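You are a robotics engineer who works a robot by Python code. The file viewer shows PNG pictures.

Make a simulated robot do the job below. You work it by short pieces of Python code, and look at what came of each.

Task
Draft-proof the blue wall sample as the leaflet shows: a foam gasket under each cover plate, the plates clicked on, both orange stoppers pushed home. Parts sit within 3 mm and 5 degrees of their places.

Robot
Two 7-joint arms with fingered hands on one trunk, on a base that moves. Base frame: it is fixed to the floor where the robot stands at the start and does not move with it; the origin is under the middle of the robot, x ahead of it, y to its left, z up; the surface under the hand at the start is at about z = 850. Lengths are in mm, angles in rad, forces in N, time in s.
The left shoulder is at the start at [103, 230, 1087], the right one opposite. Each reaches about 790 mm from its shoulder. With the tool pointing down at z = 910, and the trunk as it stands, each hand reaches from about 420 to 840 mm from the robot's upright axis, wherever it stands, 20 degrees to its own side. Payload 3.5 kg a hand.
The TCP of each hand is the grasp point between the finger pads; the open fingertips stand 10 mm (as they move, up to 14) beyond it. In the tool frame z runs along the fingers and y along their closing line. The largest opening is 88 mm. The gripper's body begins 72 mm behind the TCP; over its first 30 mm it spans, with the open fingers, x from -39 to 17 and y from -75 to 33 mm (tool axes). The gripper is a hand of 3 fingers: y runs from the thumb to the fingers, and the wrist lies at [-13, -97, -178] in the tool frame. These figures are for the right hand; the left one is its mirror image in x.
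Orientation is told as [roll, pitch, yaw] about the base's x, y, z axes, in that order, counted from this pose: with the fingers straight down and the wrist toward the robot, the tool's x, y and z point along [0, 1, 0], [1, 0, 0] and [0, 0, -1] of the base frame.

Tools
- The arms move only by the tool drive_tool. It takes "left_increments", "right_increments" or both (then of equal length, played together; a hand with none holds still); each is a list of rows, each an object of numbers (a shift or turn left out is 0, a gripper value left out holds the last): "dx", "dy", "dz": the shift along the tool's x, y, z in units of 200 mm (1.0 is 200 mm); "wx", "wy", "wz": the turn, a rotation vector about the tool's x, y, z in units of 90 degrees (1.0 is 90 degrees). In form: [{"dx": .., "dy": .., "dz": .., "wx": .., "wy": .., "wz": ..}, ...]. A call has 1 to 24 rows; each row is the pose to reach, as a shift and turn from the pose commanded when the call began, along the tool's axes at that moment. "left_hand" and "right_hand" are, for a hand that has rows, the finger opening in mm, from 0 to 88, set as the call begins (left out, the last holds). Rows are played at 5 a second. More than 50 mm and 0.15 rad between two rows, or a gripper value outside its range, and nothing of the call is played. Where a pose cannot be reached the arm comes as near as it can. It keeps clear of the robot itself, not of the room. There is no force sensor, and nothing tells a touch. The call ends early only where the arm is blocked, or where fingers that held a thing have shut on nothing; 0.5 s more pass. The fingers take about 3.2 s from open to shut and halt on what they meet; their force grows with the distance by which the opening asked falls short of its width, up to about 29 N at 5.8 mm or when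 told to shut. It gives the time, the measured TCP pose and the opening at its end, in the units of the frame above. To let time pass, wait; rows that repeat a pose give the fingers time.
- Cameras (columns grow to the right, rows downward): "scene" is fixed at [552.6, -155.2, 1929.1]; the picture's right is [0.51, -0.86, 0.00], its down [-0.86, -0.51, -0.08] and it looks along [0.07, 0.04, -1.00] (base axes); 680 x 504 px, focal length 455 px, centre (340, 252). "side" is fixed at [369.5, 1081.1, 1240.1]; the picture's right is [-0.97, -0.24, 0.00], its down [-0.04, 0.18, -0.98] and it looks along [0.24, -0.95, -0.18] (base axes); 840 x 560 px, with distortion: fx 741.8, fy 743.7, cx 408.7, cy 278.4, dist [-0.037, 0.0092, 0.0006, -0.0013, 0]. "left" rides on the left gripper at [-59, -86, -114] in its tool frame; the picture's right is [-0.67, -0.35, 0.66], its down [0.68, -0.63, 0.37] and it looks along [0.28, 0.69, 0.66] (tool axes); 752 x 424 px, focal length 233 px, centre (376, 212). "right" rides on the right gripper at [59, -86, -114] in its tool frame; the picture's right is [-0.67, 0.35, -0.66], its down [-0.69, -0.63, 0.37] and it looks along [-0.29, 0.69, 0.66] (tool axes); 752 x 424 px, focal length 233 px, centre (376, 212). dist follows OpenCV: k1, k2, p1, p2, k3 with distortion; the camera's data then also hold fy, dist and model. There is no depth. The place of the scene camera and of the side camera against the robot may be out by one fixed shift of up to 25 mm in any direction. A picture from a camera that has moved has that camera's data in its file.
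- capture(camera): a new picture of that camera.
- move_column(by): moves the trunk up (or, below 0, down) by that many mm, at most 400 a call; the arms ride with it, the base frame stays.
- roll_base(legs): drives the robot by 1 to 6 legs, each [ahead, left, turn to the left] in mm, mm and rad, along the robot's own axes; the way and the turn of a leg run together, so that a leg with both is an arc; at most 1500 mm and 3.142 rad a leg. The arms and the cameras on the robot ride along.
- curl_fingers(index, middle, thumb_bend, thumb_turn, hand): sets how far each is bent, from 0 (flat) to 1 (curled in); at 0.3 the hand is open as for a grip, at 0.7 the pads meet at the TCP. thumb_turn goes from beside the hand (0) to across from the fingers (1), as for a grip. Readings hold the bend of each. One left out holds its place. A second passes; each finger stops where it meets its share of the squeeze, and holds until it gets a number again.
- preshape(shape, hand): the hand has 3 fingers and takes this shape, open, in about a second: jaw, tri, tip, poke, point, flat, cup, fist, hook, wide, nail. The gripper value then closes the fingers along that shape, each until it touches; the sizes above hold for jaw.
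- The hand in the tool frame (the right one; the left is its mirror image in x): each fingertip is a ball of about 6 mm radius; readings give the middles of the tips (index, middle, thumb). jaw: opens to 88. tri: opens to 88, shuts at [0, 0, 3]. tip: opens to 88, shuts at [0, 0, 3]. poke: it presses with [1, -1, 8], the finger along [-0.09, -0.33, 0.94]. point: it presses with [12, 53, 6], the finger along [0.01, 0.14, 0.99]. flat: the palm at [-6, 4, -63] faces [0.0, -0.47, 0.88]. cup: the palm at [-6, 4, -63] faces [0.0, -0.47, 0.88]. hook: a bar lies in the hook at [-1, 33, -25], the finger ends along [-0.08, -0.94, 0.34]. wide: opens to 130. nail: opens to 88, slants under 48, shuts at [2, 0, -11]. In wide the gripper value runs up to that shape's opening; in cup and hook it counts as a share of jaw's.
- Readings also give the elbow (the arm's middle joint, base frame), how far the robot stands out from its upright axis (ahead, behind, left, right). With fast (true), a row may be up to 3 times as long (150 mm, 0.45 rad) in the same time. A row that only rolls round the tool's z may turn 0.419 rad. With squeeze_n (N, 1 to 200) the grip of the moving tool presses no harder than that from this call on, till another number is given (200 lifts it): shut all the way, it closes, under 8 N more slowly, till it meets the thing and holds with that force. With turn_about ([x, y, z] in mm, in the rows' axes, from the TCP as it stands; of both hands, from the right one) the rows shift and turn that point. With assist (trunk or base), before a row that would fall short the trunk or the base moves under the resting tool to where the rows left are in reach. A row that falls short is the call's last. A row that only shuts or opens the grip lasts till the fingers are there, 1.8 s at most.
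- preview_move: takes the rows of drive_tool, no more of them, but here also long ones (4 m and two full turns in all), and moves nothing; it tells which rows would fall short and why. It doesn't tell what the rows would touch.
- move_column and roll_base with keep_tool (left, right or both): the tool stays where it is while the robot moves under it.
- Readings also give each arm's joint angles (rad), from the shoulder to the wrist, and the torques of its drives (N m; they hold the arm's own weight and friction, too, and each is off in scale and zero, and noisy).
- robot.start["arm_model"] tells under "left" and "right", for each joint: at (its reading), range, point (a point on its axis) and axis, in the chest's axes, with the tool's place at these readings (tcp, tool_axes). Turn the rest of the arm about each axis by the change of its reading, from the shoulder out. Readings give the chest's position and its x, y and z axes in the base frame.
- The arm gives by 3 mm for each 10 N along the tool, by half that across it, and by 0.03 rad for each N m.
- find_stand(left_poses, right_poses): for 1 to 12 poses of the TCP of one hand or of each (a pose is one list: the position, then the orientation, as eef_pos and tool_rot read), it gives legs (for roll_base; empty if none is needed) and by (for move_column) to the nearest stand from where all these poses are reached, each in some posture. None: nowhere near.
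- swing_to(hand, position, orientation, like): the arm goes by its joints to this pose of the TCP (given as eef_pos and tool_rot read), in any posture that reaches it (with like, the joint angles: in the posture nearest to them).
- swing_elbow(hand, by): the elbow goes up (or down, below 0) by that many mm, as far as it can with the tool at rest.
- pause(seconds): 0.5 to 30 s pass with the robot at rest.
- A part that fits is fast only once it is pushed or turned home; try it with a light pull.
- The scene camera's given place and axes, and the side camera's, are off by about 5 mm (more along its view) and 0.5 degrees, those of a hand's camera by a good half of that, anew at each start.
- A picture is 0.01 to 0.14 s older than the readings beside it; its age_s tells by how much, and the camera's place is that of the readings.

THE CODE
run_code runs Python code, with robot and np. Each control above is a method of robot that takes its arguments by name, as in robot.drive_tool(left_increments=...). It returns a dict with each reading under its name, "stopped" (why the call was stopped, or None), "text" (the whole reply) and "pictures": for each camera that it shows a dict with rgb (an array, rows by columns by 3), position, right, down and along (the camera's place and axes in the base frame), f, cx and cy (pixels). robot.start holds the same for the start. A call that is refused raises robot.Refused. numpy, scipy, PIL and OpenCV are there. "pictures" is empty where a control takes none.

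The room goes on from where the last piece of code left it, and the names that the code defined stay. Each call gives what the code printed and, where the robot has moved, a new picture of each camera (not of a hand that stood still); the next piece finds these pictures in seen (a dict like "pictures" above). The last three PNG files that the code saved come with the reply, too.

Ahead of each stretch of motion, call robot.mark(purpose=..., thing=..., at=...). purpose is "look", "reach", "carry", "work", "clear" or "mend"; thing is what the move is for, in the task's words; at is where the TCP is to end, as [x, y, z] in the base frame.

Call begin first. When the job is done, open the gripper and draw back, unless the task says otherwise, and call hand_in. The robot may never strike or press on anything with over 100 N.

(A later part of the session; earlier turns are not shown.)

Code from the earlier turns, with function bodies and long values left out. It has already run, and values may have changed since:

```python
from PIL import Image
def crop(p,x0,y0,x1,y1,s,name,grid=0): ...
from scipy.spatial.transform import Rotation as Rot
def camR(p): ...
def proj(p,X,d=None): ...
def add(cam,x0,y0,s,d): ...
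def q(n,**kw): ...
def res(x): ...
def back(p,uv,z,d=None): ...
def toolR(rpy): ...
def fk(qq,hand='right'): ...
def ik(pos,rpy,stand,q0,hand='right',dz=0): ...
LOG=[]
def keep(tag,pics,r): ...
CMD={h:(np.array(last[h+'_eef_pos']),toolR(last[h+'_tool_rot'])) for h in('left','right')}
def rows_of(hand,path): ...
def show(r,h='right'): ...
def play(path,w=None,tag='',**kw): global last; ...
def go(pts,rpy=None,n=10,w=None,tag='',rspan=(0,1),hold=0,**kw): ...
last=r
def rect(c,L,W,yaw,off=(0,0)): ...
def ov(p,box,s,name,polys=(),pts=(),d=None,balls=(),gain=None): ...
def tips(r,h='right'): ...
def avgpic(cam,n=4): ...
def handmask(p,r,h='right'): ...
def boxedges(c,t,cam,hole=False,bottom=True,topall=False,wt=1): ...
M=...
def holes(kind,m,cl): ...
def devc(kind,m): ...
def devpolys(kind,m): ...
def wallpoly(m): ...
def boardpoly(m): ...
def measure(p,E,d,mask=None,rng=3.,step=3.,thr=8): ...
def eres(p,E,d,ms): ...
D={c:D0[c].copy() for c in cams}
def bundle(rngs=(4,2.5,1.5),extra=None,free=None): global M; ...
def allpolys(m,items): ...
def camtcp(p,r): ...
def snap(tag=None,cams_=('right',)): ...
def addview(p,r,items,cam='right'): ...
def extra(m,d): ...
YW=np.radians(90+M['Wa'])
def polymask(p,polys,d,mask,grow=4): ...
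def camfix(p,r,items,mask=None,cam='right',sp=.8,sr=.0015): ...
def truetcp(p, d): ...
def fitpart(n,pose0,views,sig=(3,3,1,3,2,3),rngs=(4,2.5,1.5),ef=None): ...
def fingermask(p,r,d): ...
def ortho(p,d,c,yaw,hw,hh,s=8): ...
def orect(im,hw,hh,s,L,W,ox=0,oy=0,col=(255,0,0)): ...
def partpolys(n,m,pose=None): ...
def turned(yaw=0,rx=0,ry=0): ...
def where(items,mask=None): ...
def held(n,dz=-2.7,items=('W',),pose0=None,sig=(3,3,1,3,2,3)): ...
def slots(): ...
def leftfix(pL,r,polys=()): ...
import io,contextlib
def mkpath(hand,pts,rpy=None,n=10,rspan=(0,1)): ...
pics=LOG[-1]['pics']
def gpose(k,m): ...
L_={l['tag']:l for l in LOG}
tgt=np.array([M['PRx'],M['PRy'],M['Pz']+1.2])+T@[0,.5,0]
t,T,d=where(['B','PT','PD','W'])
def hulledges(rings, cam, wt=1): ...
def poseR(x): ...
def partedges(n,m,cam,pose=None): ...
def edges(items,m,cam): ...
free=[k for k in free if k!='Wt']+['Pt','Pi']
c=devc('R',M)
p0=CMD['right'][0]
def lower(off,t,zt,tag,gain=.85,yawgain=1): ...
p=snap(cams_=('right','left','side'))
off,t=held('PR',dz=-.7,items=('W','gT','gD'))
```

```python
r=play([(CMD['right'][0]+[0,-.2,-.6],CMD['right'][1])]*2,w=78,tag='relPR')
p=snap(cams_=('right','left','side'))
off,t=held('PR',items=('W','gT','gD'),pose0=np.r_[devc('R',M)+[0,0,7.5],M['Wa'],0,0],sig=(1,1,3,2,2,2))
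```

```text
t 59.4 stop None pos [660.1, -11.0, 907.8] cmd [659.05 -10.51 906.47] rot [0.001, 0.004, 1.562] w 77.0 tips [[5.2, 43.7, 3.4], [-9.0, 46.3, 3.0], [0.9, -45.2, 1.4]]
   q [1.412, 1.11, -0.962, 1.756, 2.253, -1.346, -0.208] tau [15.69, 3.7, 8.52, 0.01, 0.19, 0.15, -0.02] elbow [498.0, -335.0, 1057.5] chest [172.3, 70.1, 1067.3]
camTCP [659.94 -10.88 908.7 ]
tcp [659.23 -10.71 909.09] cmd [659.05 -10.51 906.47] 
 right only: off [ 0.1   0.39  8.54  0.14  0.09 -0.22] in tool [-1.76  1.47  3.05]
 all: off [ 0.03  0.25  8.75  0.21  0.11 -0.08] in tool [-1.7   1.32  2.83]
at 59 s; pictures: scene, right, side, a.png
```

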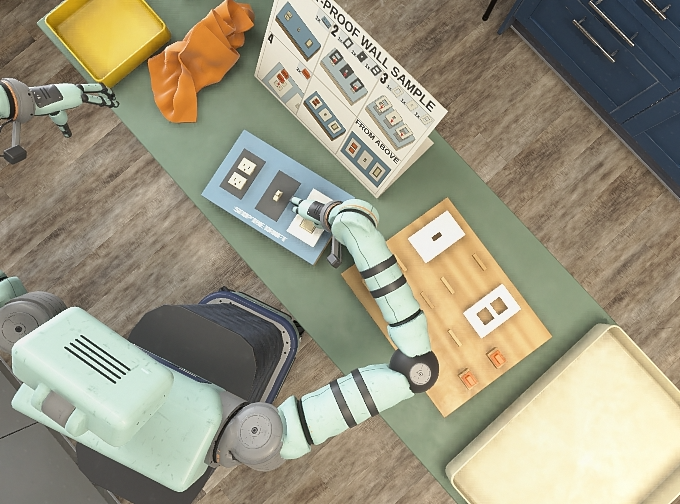

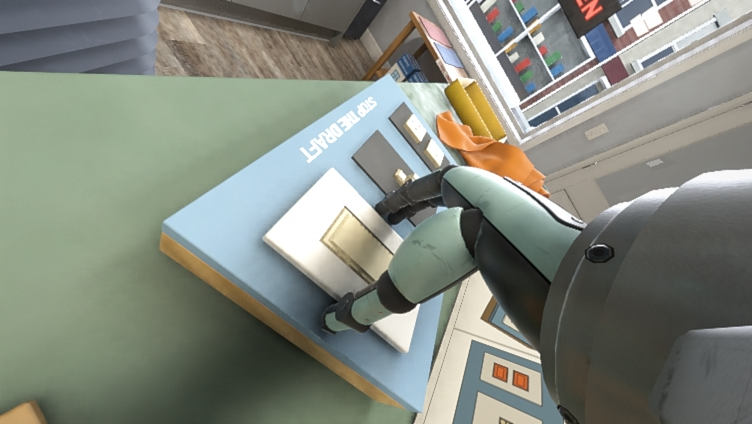

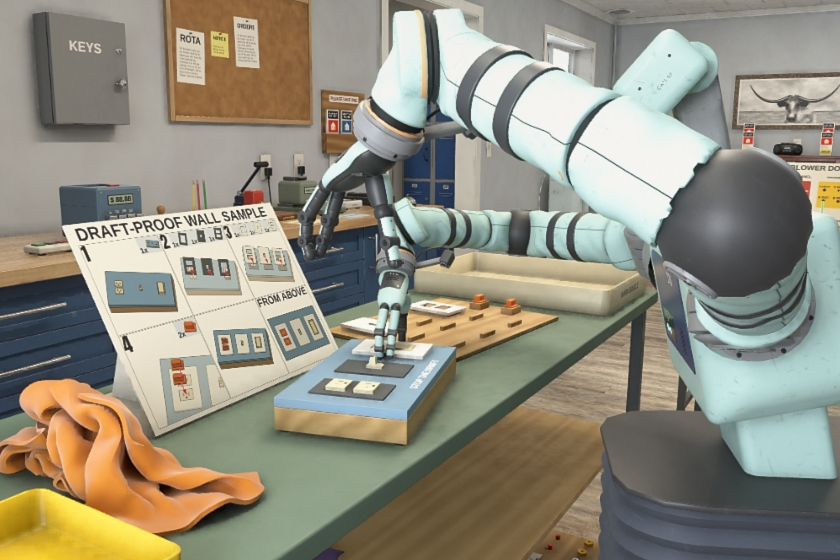

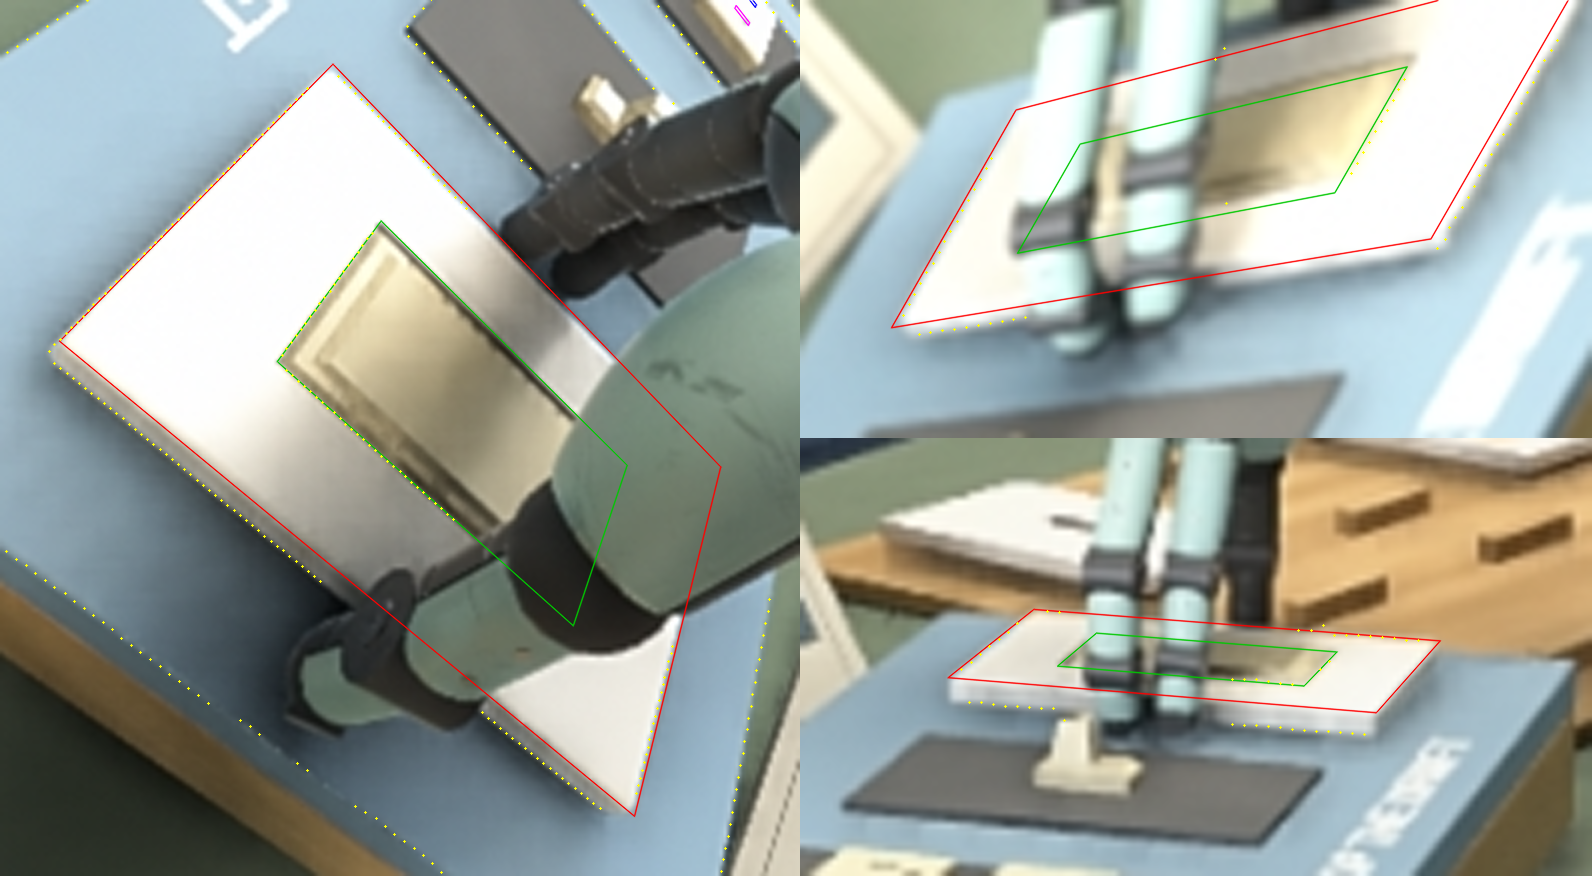

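```python
def force(r,r0):
    qq=np.array(r['right_joint angles']); CAx=np.array(r['chest axes']).T; a=fk(qq)[0]
    J=np.array([CAx@(fk(qq+1e-4*np.eye(7)[i])[0]-a)/1e-4/1000 for i in range(7)])
    dt=np.array(r['right_joint torques'])-np.array(r0['right_joint torques']); w=1/np.array([.4,.4,.3,.2,.08,.06,.05])
    return -np.linalg.lstsq(J*w[:,None],dt*w,rcond=None)[0]
c=devc('R',M)
robot.mark(purpose='work',thing='cover plate for the rocker switch',at=[float(c[0]),float(c[1]),914])
p0=CMD['right'][0]; sh=np.r_[c[:2]-t[:2]+[-.8,.5],0]
r=go([p0+sh+[0,0,13.5]],n=2,tag='upPR')
r=play([CMD['right']],w=40,squeeze_n=200,tag='narrowPR'); rfree=r
p=snap(); pm=polymask(p,[rect(c+[0,0,8],116,72,0)],D['right'],handmask(p,last)); t,T,d=where(['W','gT','gD'],pm); print(t+np.array(r['right_fingertips'])@T.T-c)
ov(p,(250,150,450,370),4,'a.png')
```

```text
t 60.2 stop None pos [658.8, -8.9, 922.0] cmd [659.92  -8.96 919.97] rot [0.001, 0.004, 1.562] w 77.6 tips [[5.1, 44.4, 3.1], [-8.9, 45.3, 2.8], [-0.7, -45.7, 1.8]]
   q [1.442, 1.114, -0.958, 1.756, 2.278, -1.367, -0.185] tau [15.79, 3.67, 8.67, 0.07, 0.26, 0.16, -0.02] elbow [501.2, -337.5, 1063.1] chest [172.3, 70.2, 1067.3]
t 61.8 stop None pos [659.6, -9.6, 922.1] cmd [659.92  -8.96 919.97] rot [0.001, 0.004, 1.562] w 39.2 tips [[5.0, 25.6, 3.7], [-8.9, 25.9, 3.2], [0.7, -25.0, 1.1]]
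   q [1.44, 1.114, -0.958, 1.754, 2.276, -1.367, -0.187] tau [15.73, 3.58, 8.55, 0.04, 0.26, 0.15, -0.02] elbow [501.2, -337.5, 1063.1] chest [172.3, 70.1, 1067.3]
camTCP [658.24  -8.38 921.7 ]
true tcp [658.88  -8.87 922.09] cmd [659.92  -8.96 919.97] rpy [ 0.02  0.18 89.43]
[[ -6.77  26.43  20.81]
 [  7.13  26.59  21.3 ]
 [ -2.98 -24.2   23.57]]
at 62 s; pictures: scene, right, side, a.png
```

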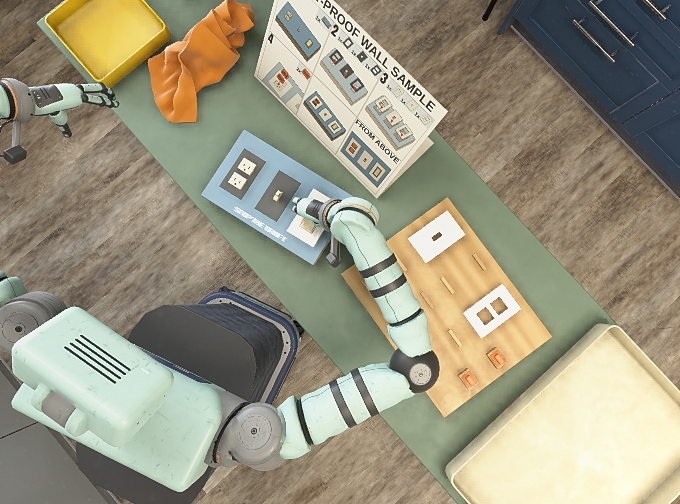

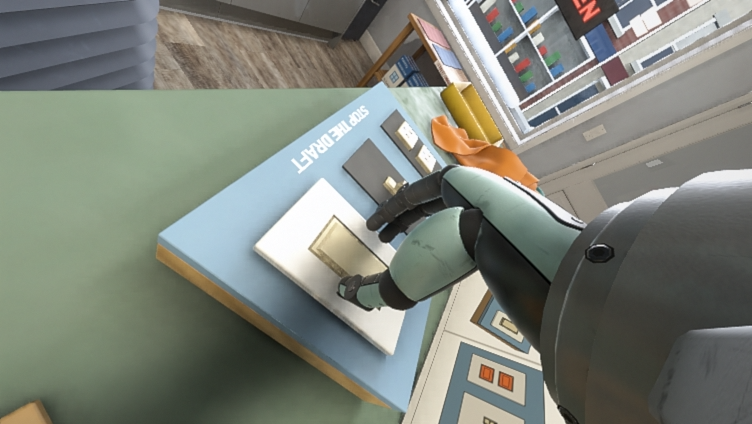

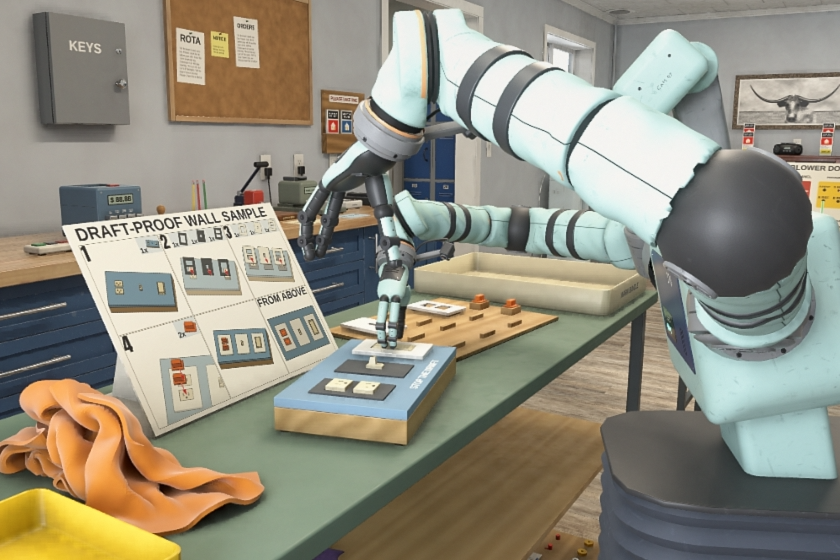

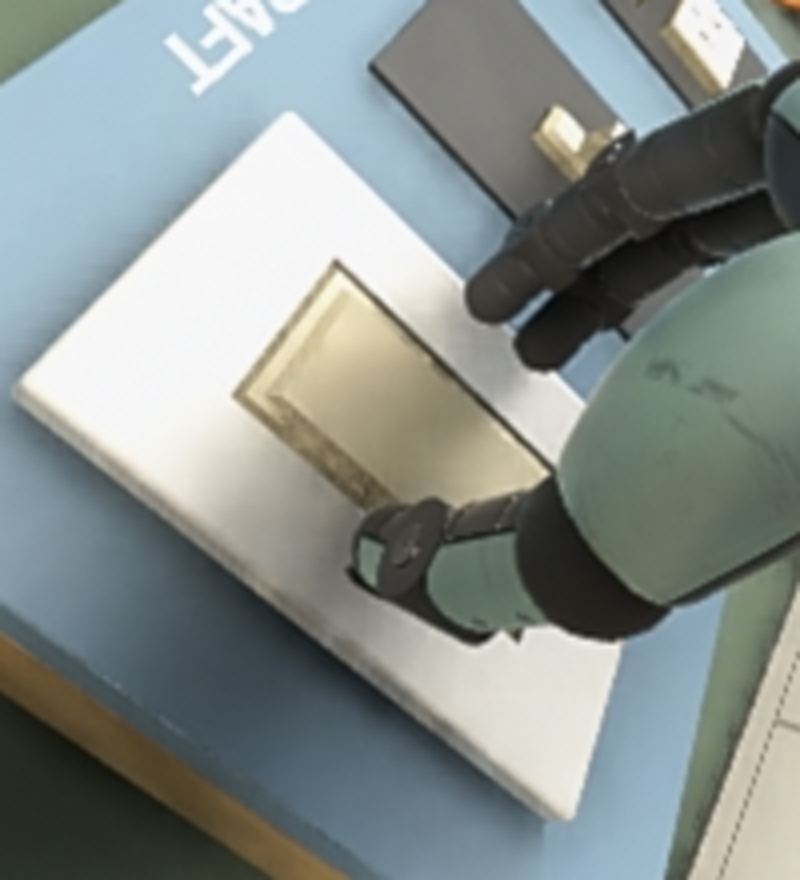

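```python
p0=CMD['right'][0]; Rc=turned(0,2.3,0); dxy=np.array([1.3,-1.6,0])
r=play([(p0+dxy+[0,0,z],Rc) for z in(-3,-6,-9,-12,-14.5,-17)],tag='pressPR'); print('F',force(r,rfree))
p=snap(cams_=('right','left','side'))
off,t=held('PR',items=('W','gT','gD'),pose0=np.r_[devc('R',M)+[0,0,7.5],M['Wa'],0,0],sig=(1,1,3,2,2,2))
```

```text
t 63.2 stop None pos [662.1, -10.8, 913.3] cmd [661.22 -10.56 902.97] rot [-0.005, -0.028, 1.553] w 39.9 tips [[5.0, 25.6, 3.7], [-8.9, 25.9, 3.2], [0.2, -27.1, 1.8]]
   q [1.396, 1.115, -0.939, 1.747, 2.267, -1.332, -0.23] tau [3.42, 1.59, -4.45, -0.1, -1.3, -0.83, -0.18] elbow [494.1, -334.7, 1056.8] chest [170.9, 71.5, 1068.7]
F [-3.71 -9.68 32.13]
camTCP [660.95 -10.52 915.05]
tcp [660.1 -11.1 915.8] cmd [661.22 -10.56 902.97] 
 right only: off [-0.1   0.13  7.19 -0.19  0.52 -0.49] in tool [-0.65  1.27 11.16]
 all: off [-0.24 -0.3   7.75  0.09  0.46  0.02] in tool [-0.52  0.85 10.59]
at 63 s; pictures: scene, right, side, a.png
```

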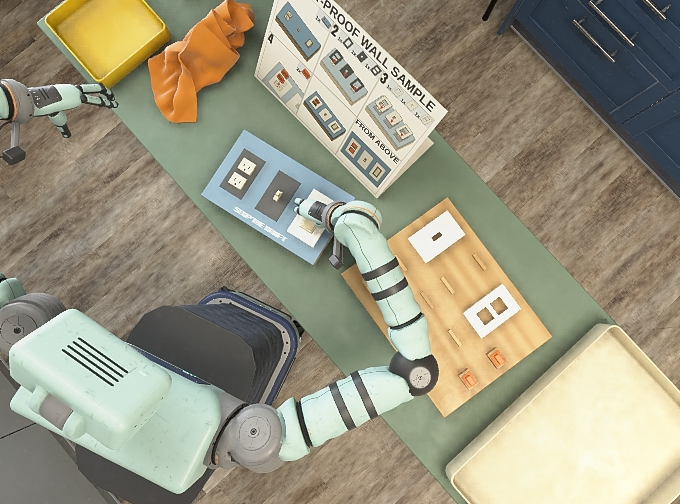

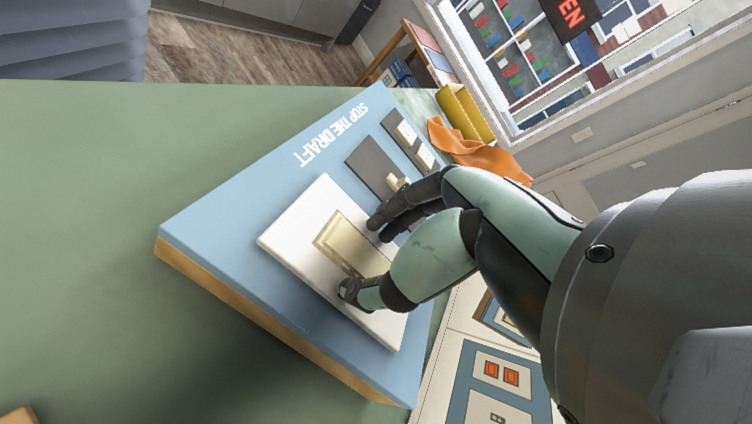

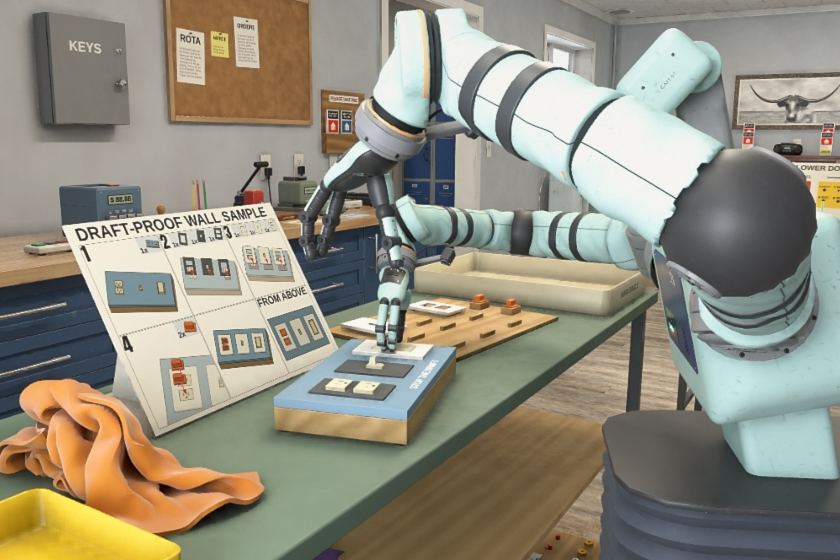

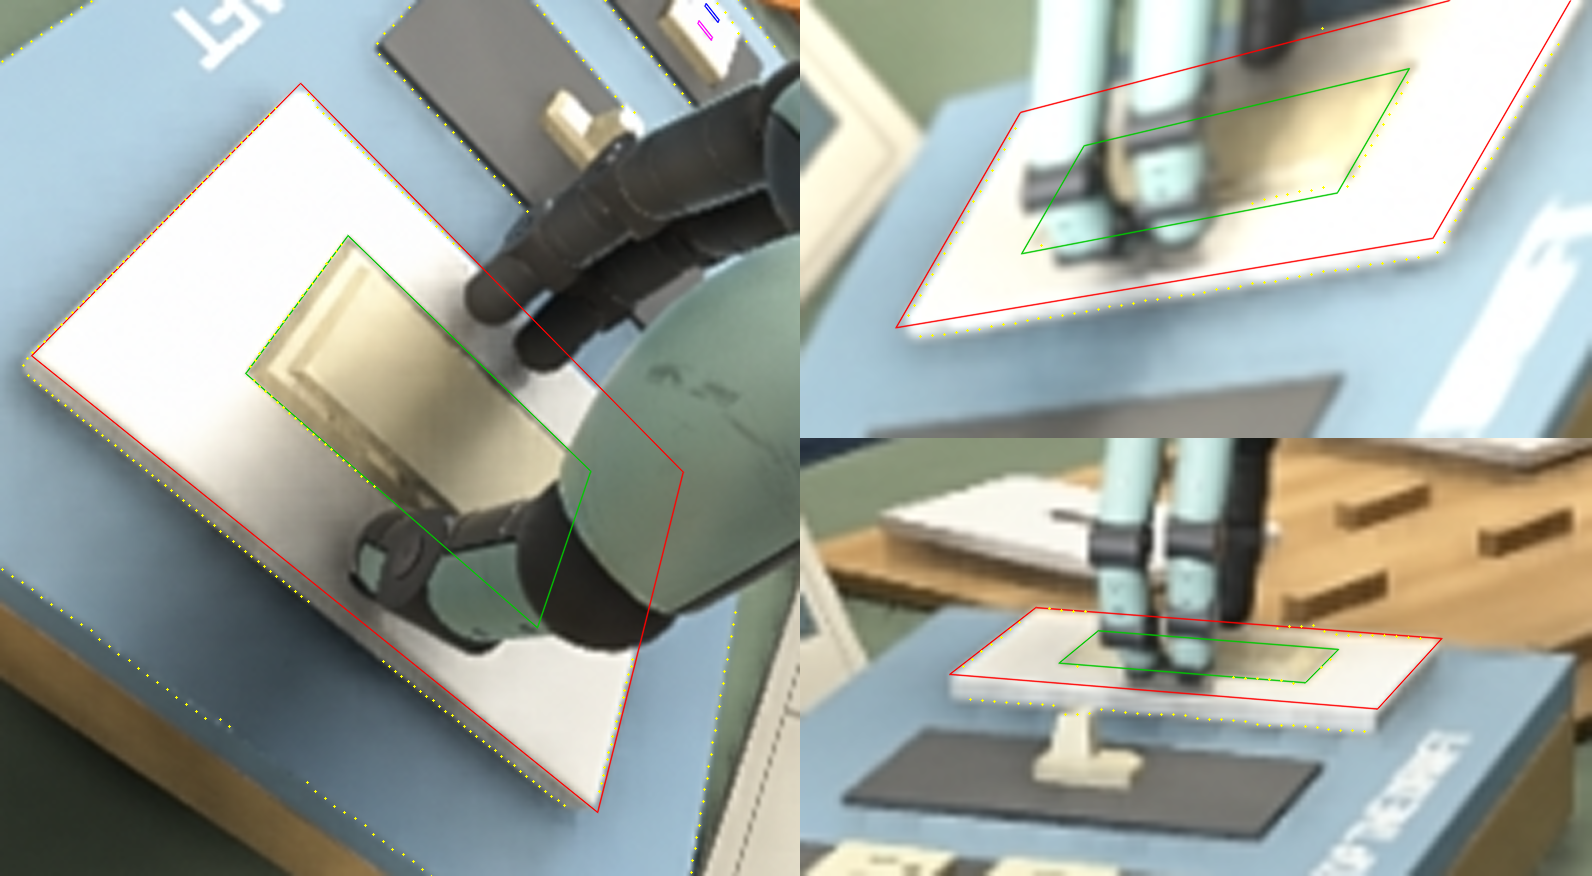

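```python
L_={l['tag']:l for l in LOG}
a=L_['relPR']['pics']['side']; b=avgpic('side',6)
Image.fromarray(np.vstack([ov(x,(345,332,440,366),16,None,gain=2) for x in(a,b)])).save('a.png')
for x0_,x1_ in((354,362),(408,418)):
    for x in(a,b): print(x['rgb'][336:364,x0_:x1_,0].mean(1).round().astype(int))
ov(LOG[-1]['pics']['right'],(245,165,385,315),8,'b.png',gain=1.5)
```

```text
[195 198 157 158 165 157 158 168 181 194 205 218 230 233 237 208 194 187 141 108 112 118 127 130 105 100 106 109]
[194 197 157 157 164 154 151 155 166 181 194 207 224 233 237 222 198 195 173 132 126 127 134 132 105 100 105 108]
[190 144 114 115 132 151 188 220 215 204 210 220 233 238 239 248 249 249 246 232 215 213 190 121 123 138 147 155]
[189 142 112 113 133 159 184 216 228 217 215 220 231 233 235 239 248 248 247 245 226 214 209 172 146 150 154 158]
at 63 s; pictures: a.png, b.png
```

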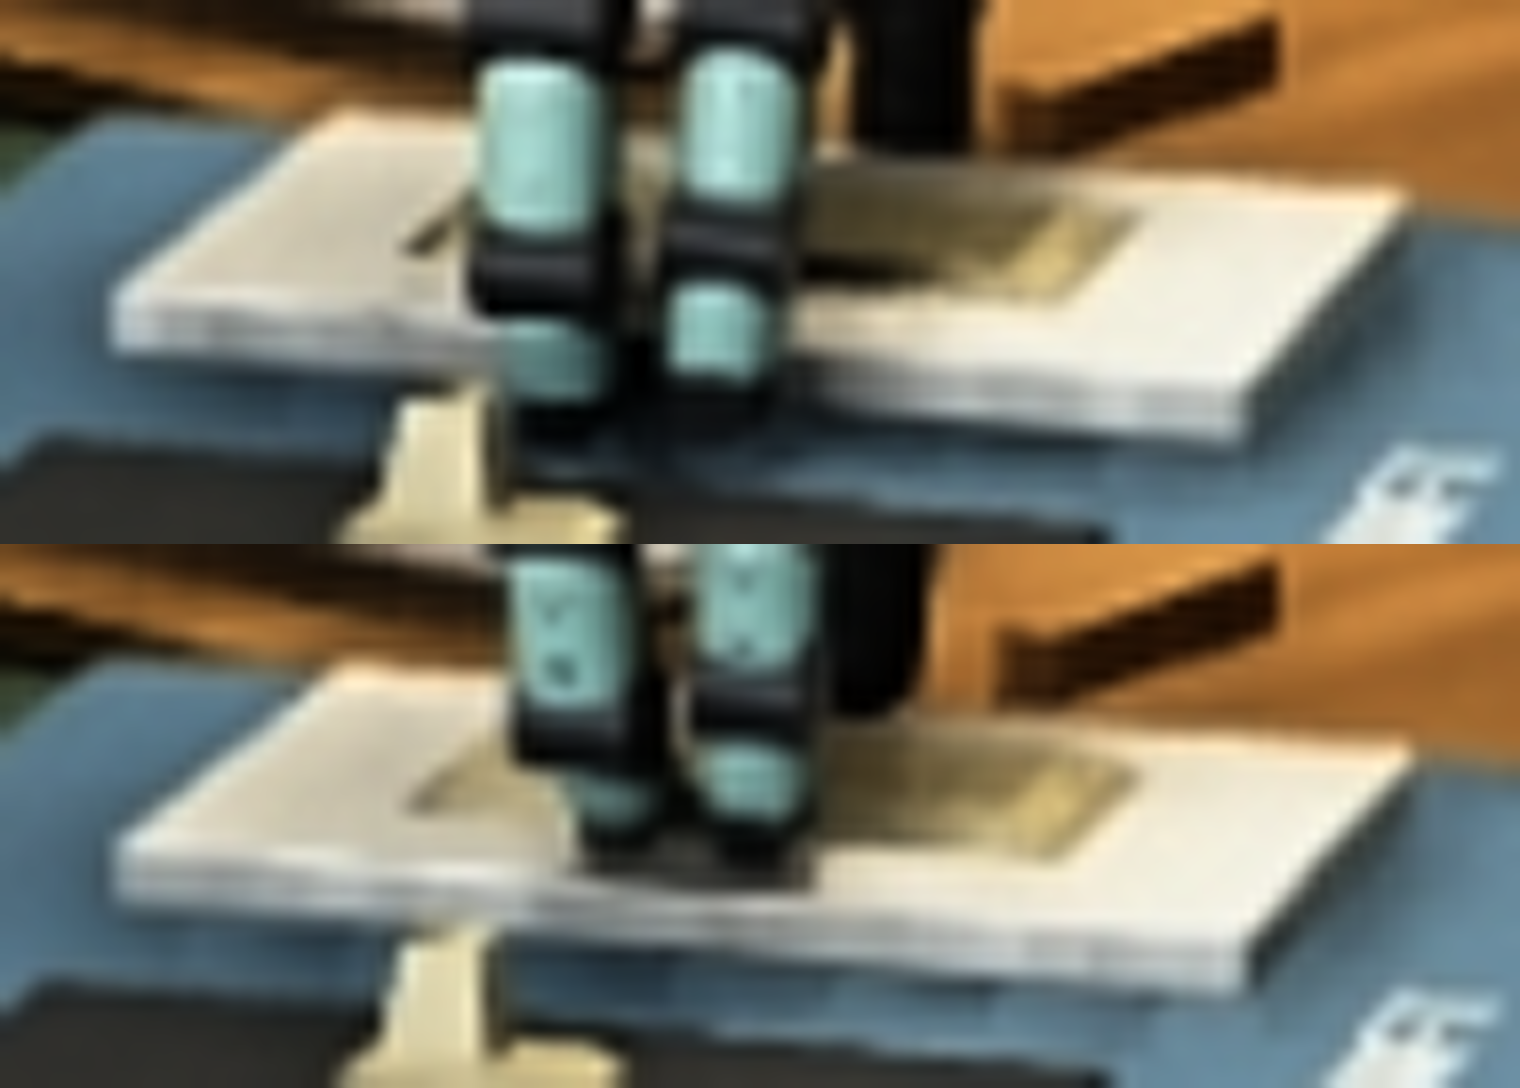

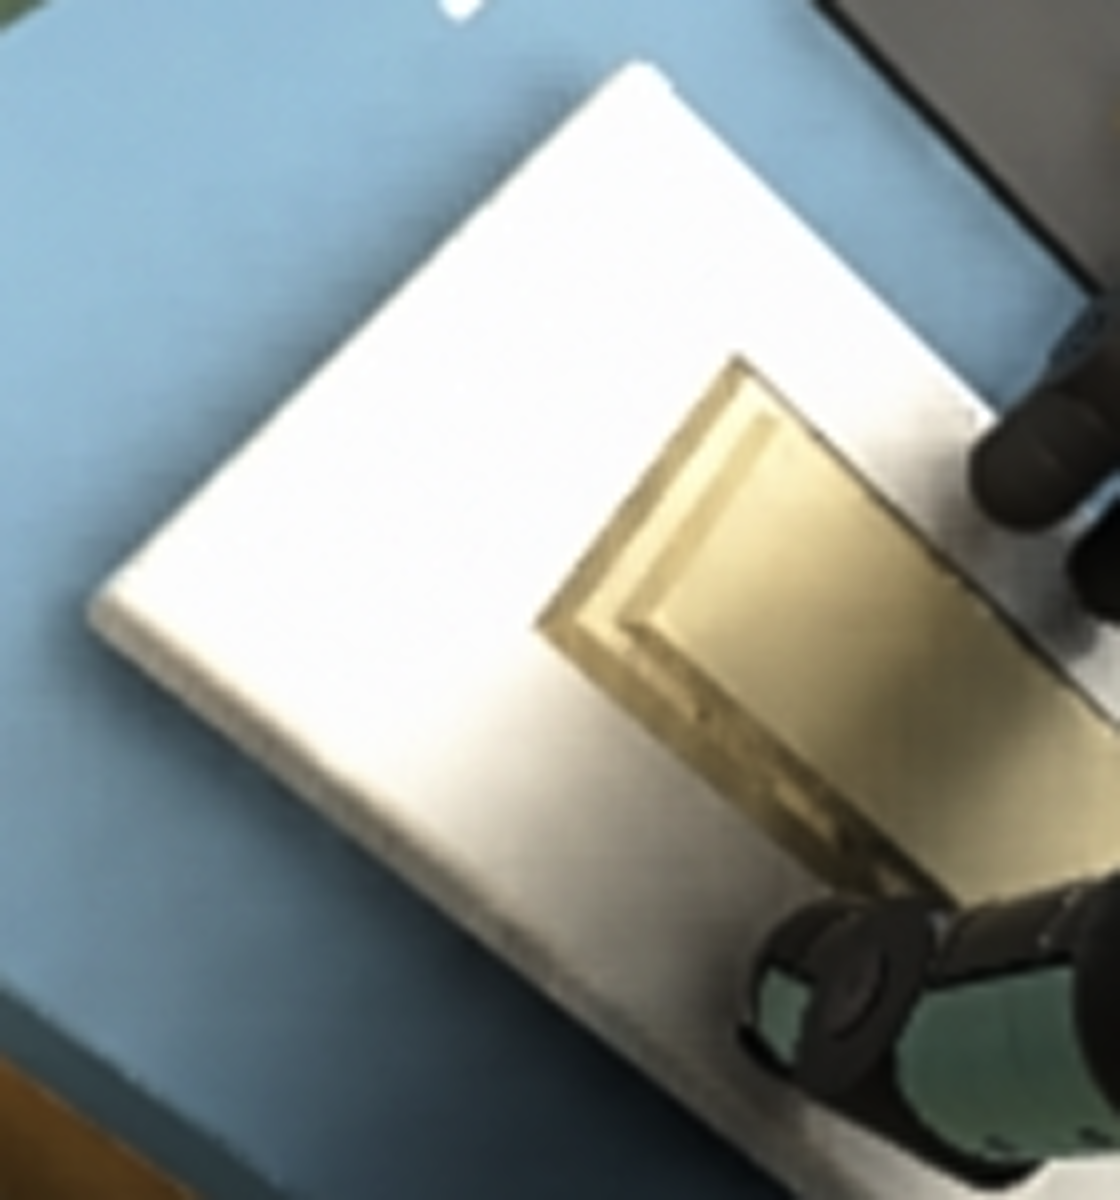

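```python
p0=CMD['right'][0]; Rp=CMD['right'][1]; Rc=turned(0,-2.3,0)
r=play([(p0+[0,0,7],Rp),(p0+[0,0,13],Rp),(p0+[0,0,16.5],Rc)],tag='offPR'); print('F',force(r,rfree))
p=snap(cams_=('right','left','side'))
off,t=held('PR',items=('W','gT','gD'),pose0=np.r_[devc('R',M)+[0,0,7.5],M['Wa'],0,0],sig=(1,1,3,2,2,2))
for x0_,x1_ in((354,362),(408,418)):
    for x in(a,b,LOG[-1]['pics']['side']): print(x['rgb'][336:364,x0_:x1_,0].mean(1).round().astype(int))
```

```text
t 64.3 stop None pos [660.2, -12.3, 920.5] cmd [661.22 -10.56 919.47] rot [-0.001, -0.003, 1.554] w 38.5 tips [[5.0, 25.6, 3.7], [-8.9, 25.9, 3.2], [0.9, -26.5, 3.3]]
   q [1.429, 1.121, -0.948, 1.756, 2.274, -1.361, -0.192] tau [15.02, 3.29, 8.86, -0.07, 0.37, 0.14, -0.04] elbow [497.5, -338.7, 1062.8] chest [173.3, 69.8, 1067.4]
F [ 0.28 -0.06  0.08]
camTCP [661.26 -11.76 922.42]
tcp [659.92 -11.3  922.12] cmd [661.22 -10.56 919.47] 
 right only: off [-0.17  0.08  7.4  -0.16  0.55 -0.49] in tool [-0.72  1.68 17.23]
 all: off [-0.21 -0.22  7.8   0.09  0.41 -0.02] in tool [-0.69  1.38 16.82]
[195 198 157 158 165 157 158 168 181 194 205 218 230 233 237 208 194 187 141 108 112 118 127 130 105 100 106 109]
[194 197 157 157 164 154 151 155 166 181 194 207 224 233 237 222 198 195 173 132 126 127 134 132 105 100 105 108]
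[194 197 156 158 166 156 154 158 168 183 196 206 222 233 237 226 197 194 175 135 126 128 134 131 103  98 103 106]
[190 144 114 115 132 151 188 220 215 204 210 220 233 238 239 248 249 249 246 232 215 213 190 121 123 138 147 155]
[189 142 112 113 133 159 184 216 228 217 215 220 231 233 235 239 248 248 247 245 226 214 209 172 146 150 154 158]
[189 142 112 113 131 155 180 212 219 210 209 216 228 232 234 238 248 248 247 246 226 212 208 176 150 152 155 158]
at 64 s; pictures: scene, right, side, a.png
```

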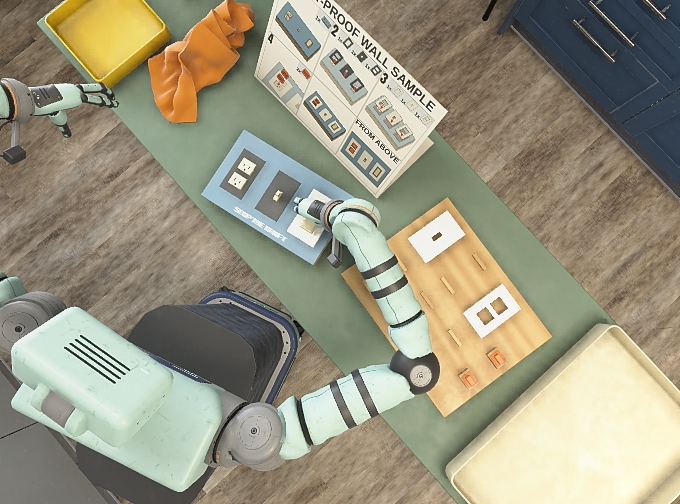

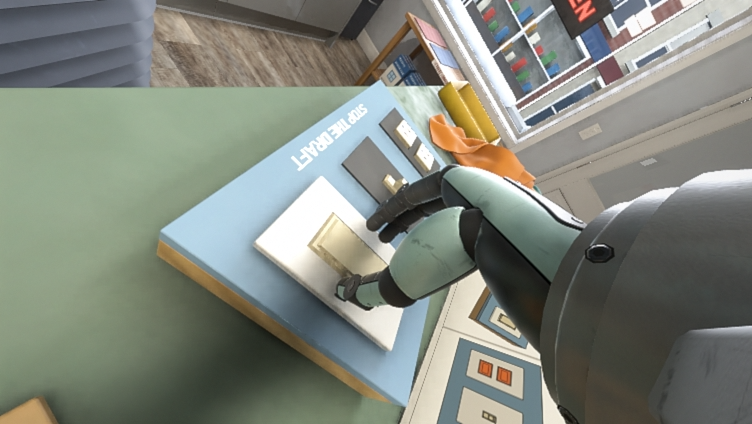

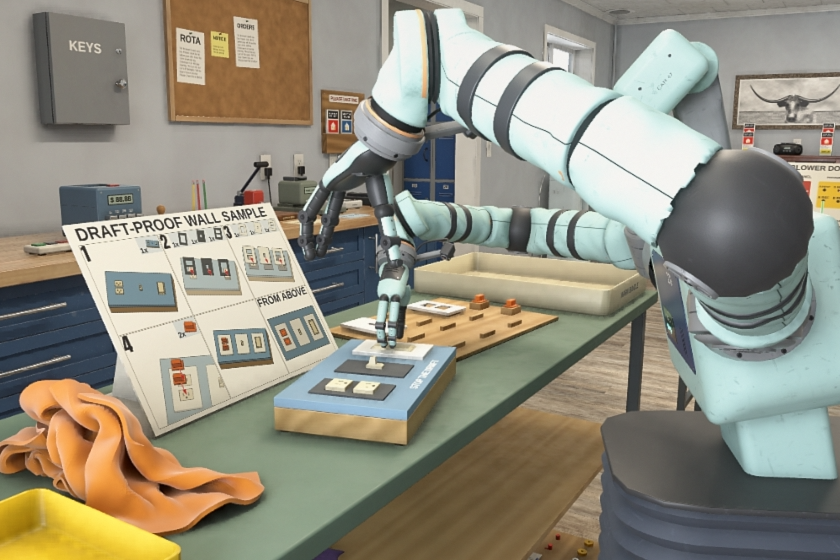

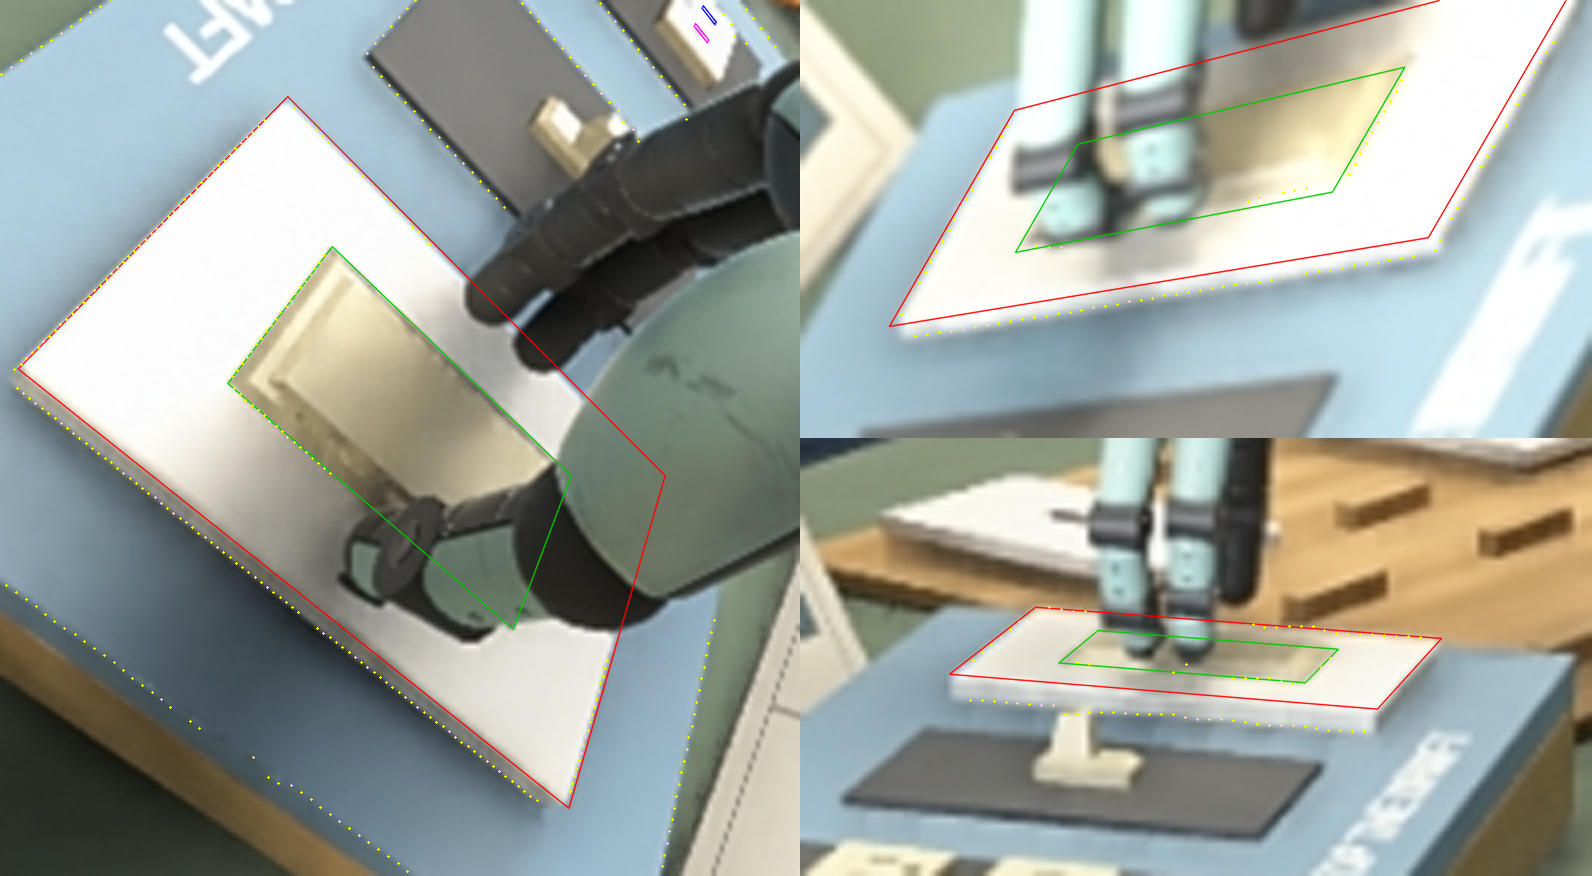

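```python
def pulltest(n,t,items,w=78,zt=908.8):
    c=devc(n[1],M); p0=CMD['right'][0]; Rc=CMD['right'][1]; sh=np.r_[c[:2]-t[:2]+[-.6,-.3],0]
    r=play([(p0+sh,Rc)]*7+[(p0+sh+[0,0,(zt-t[2])*f_],Rc) for f_ in(.4,.8,1)],w=w,tag='straddle'+n)
    r0=play([CMD['right']],w=0,squeeze_n=4,tag='pinch'+n)
    p1=CMD['right'][0]; r=play([(p1+[0,0,1.5],Rc),(p1+[0,0,3],Rc)],tag='pull'+n); print('F',force(r,r0))
    snap(cams_=('right','left','side'))
    return held(n,items=items,pose0=np.r_[c+[0,0,8],M['Wa'],0,0],sig=(1,1,3,2,2,2))
off,t=pulltest('PR',t,('W','gT','gD'))
```

```text
t 66.5 stop None pos [662.2, -11.0, 907.8] cmd [661.6   -9.23 906.15] rot [-0.001, -0.005, 1.552] w 79.3 tips [[5.2, 44.7, 4.3], [-8.9, 44.8, 4.2], [0.6, -46.1, 2.8]]
   q [1.403, 1.105, -0.953, 1.752, 2.243, -1.339, -0.208] tau [14.33, 3.08, 7.82, 0.07, -0.02, 0.08, -0.04] elbow [496.5, -337.9, 1051.6] chest [173.5, 69.6, 1067.5]
t 67.9 stop None pos [662.2, -10.6, 907.5] cmd [661.6   -9.23 906.15] rot [-0.001, -0.005, 1.554] w 70.4 tips [[4.4, 38.4, 4.1], [-9.3, 39.0, 2.9], [0.1, -41.8, 2.5]]
   q [1.403, 1.103, -0.953, 1.752, 2.243, -1.339, -0.208] tau [15.26, 4.0, 7.56, 0.01, -0.07, -0.07, 0.0] elbow [496.5, -337.9, 1051.6] chest [173.4, 69.8, 1067.4]
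t 68.8 stop None pos [661.2, -10.1, 910.0] cmd [661.6   -9.23 909.15] rot [-0.001, -0.003, 1.554] w 70.3 tips [[5.4, 38.4, 3.3], [-9.3, 39.0, 2.9], [-0.5, -40.3, 2.9]]
   q [1.408, 1.11, -0.951, 1.756, 2.25, -1.344, -0.202] tau [15.73, 4.32, 8.56, -0.36, 0.25, -0.04, -0.06] elbow [497.0, -335.1, 1053.9] chest [173.5, 70.0, 1067.5]
F [ 0.68  1.15 -2.77]
camTCP [661.26 -10.66 910.92]
tcp [660.63  -9.71 911.78] cmd [661.6   -9.23 909.15] 
 right only: off [-0.13  0.09  7.27 -0.18  0.28 -0.4 ] in tool [-0.12  0.11  7.01]
 all: off [-0.19 -0.17  7.63 -0.05  0.15 -0.06] in tool [-0.06 -0.14  6.65]
at 69 s; pictures: scene, right, side, a.png
```

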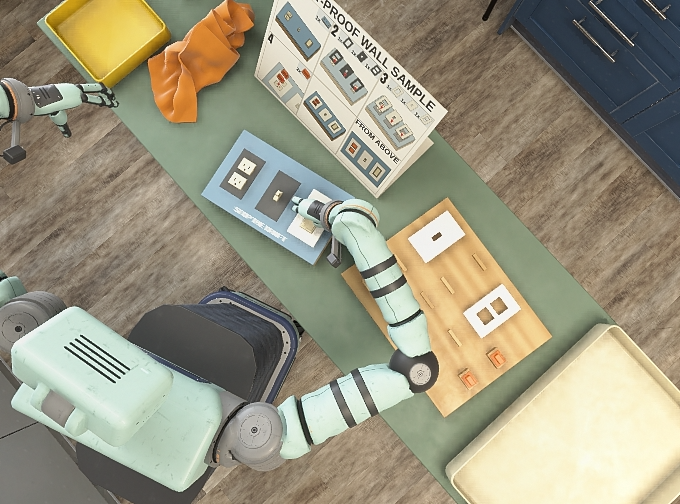

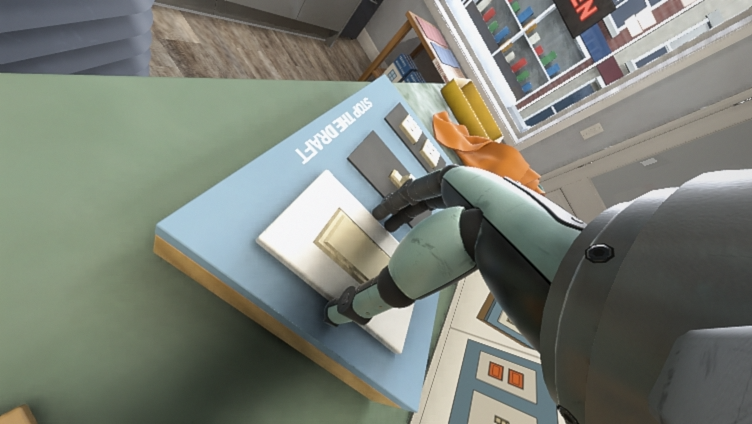

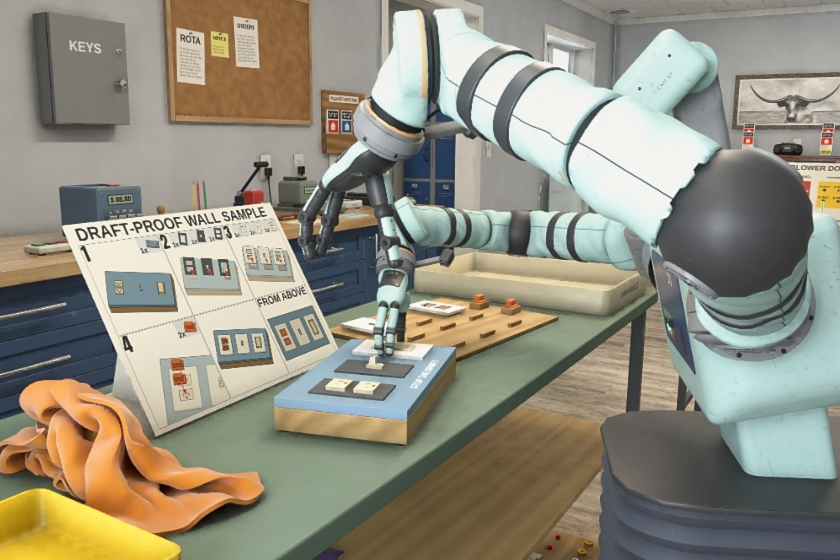

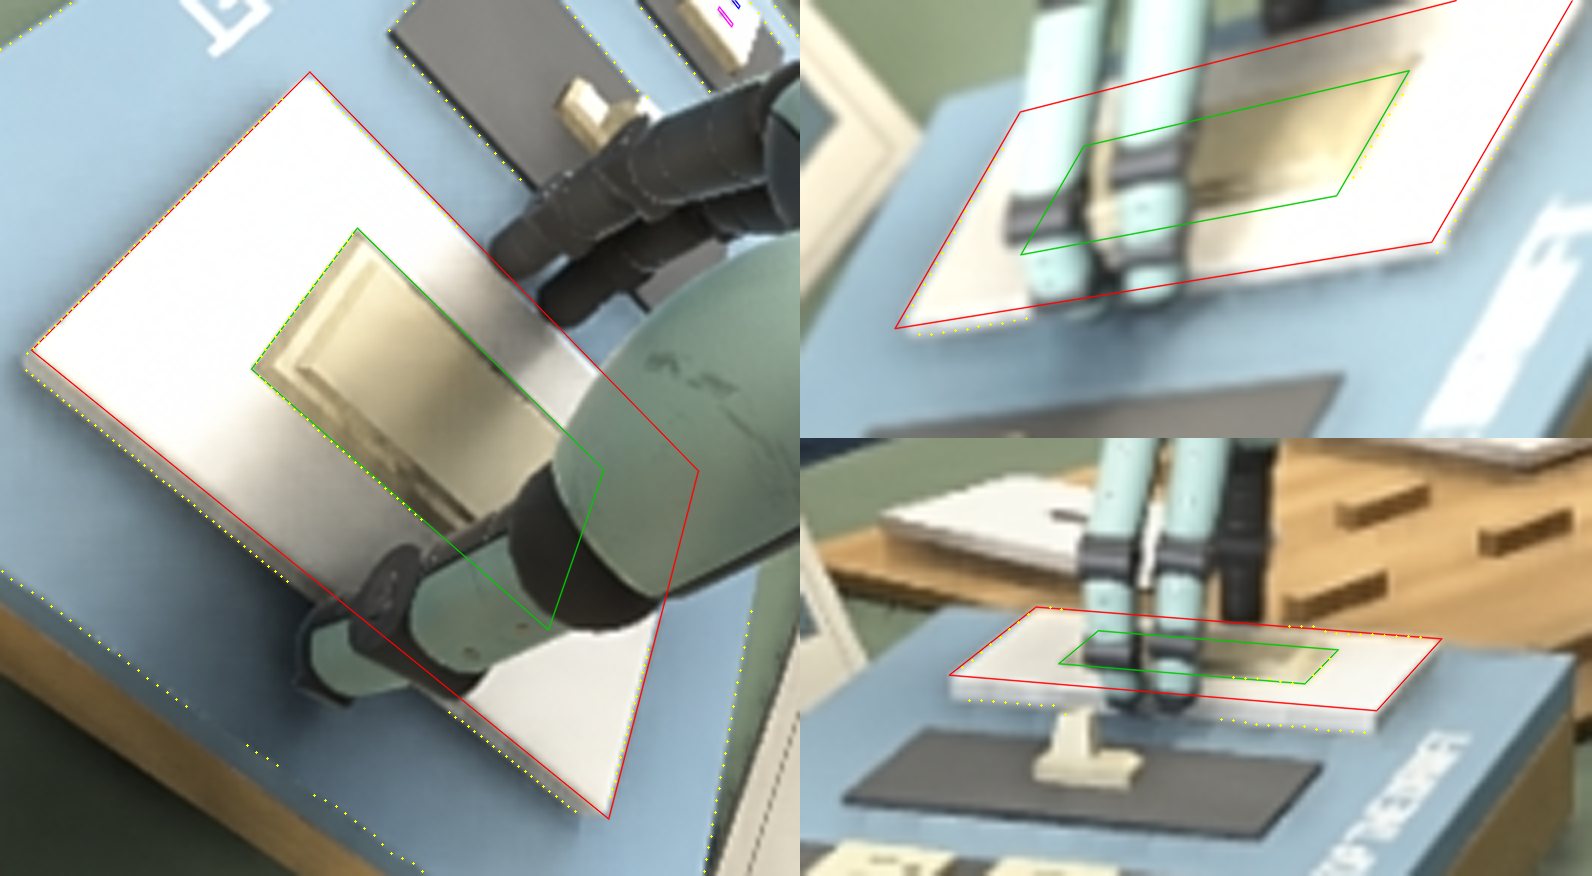

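```python
p1=CMD['right'][0]; Rc=CMD['right'][1]
r=play([(p1,Rc),(p1+[0,0,-3],Rc)],w=77,tag='straddlePR2')
r0=play([CMD['right']],w=0,squeeze_n=10,tag='pinchPR2'); print('F',force(r0,L_['relPR']['r']))
p1=CMD['right'][0]; r=play([(p1+[0,0,1.2],Rc),(p1+[0,0,2.5],Rc)],tag='pullPR2'); print('F',force(r,L_['relPR']['r']))
snap(cams_=('right','left','side'))
off,t=held('PR',items=('W','gT','gD'),pose0=np.r_[devc('R',M)+[0,0,8],M['Wa'],0,0],sig=(1,1,3,2,2,2))
```

```text
t 70.1 stop None pos [660.9, -10.5, 907.5] cmd [661.6   -9.23 906.15] rot [-0.001, -0.003, 1.552] w 78.2 tips [[5.1, 44.3, 3.3], [-9.3, 44.2, 2.8], [0.8, -45.5, 2.4]]
   q [1.403, 1.107, -0.951, 1.754, 2.244, -1.34, -0.206] tau [15.67, 3.46, 8.67, 0.25, 0.24, 0.18, -0.02] elbow [497.2, -338.0, 1053.5] chest [173.6, 69.6, 1067.4]
t 71.6 stop None pos [660.9, -10.3, 907.7] cmd [661.6   -9.23 906.15] rot [-0.001, -0.003, 1.554] w 68.6 tips [[5.4, 37.6, 3.8], [-9.3, 38.2, 2.8], [0.0, -39.8, 3.1]]
   q [1.403, 1.107, -0.951, 1.754, 2.244, -1.34, -0.208] tau [15.34, 3.77, 8.48, 0.11, 0.24, 0.12, -0.01] elbow [497.2, -338.0, 1053.5] chest [173.6, 69.7, 1067.4]
F [0.39 0.1  0.15]
t 72.2 stop None pos [662.4, -10.1, 909.8] cmd [661.6   -9.23 908.65] rot [-0.001, -0.003, 1.554] w 69.6 tips [[5.4, 37.6, 3.8], [-9.3, 38.2, 2.8], [0.0, -39.8, 3.1]]
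   q [1.407, 1.107, -0.951, 1.752, 2.246, -1.342, -0.204] tau [16.98, 4.27, 9.16, 0.13, 0.19, 0.19, 0.01] elbow [496.2, -336.1, 1055.1] chest [173.7, 69.7, 1067.4]
F [ 0.11  0.96 -2.33]
camTCP [662.56  -9.96 910.22]
tcp [661.33  -9.53 910.1 ] cmd [661.6   -9.23 908.65] 
 right only: off [-0.19  0.    7.5  -0.16  0.09 -0.25] in tool [ 0.62 -0.15  5.11]
 all: off [-0.26 -0.18  7.76 -0.06  0.1  -0.03] in tool [ 0.68 -0.34  4.85]
at 72 s; pictures: scene, side, a.png
```

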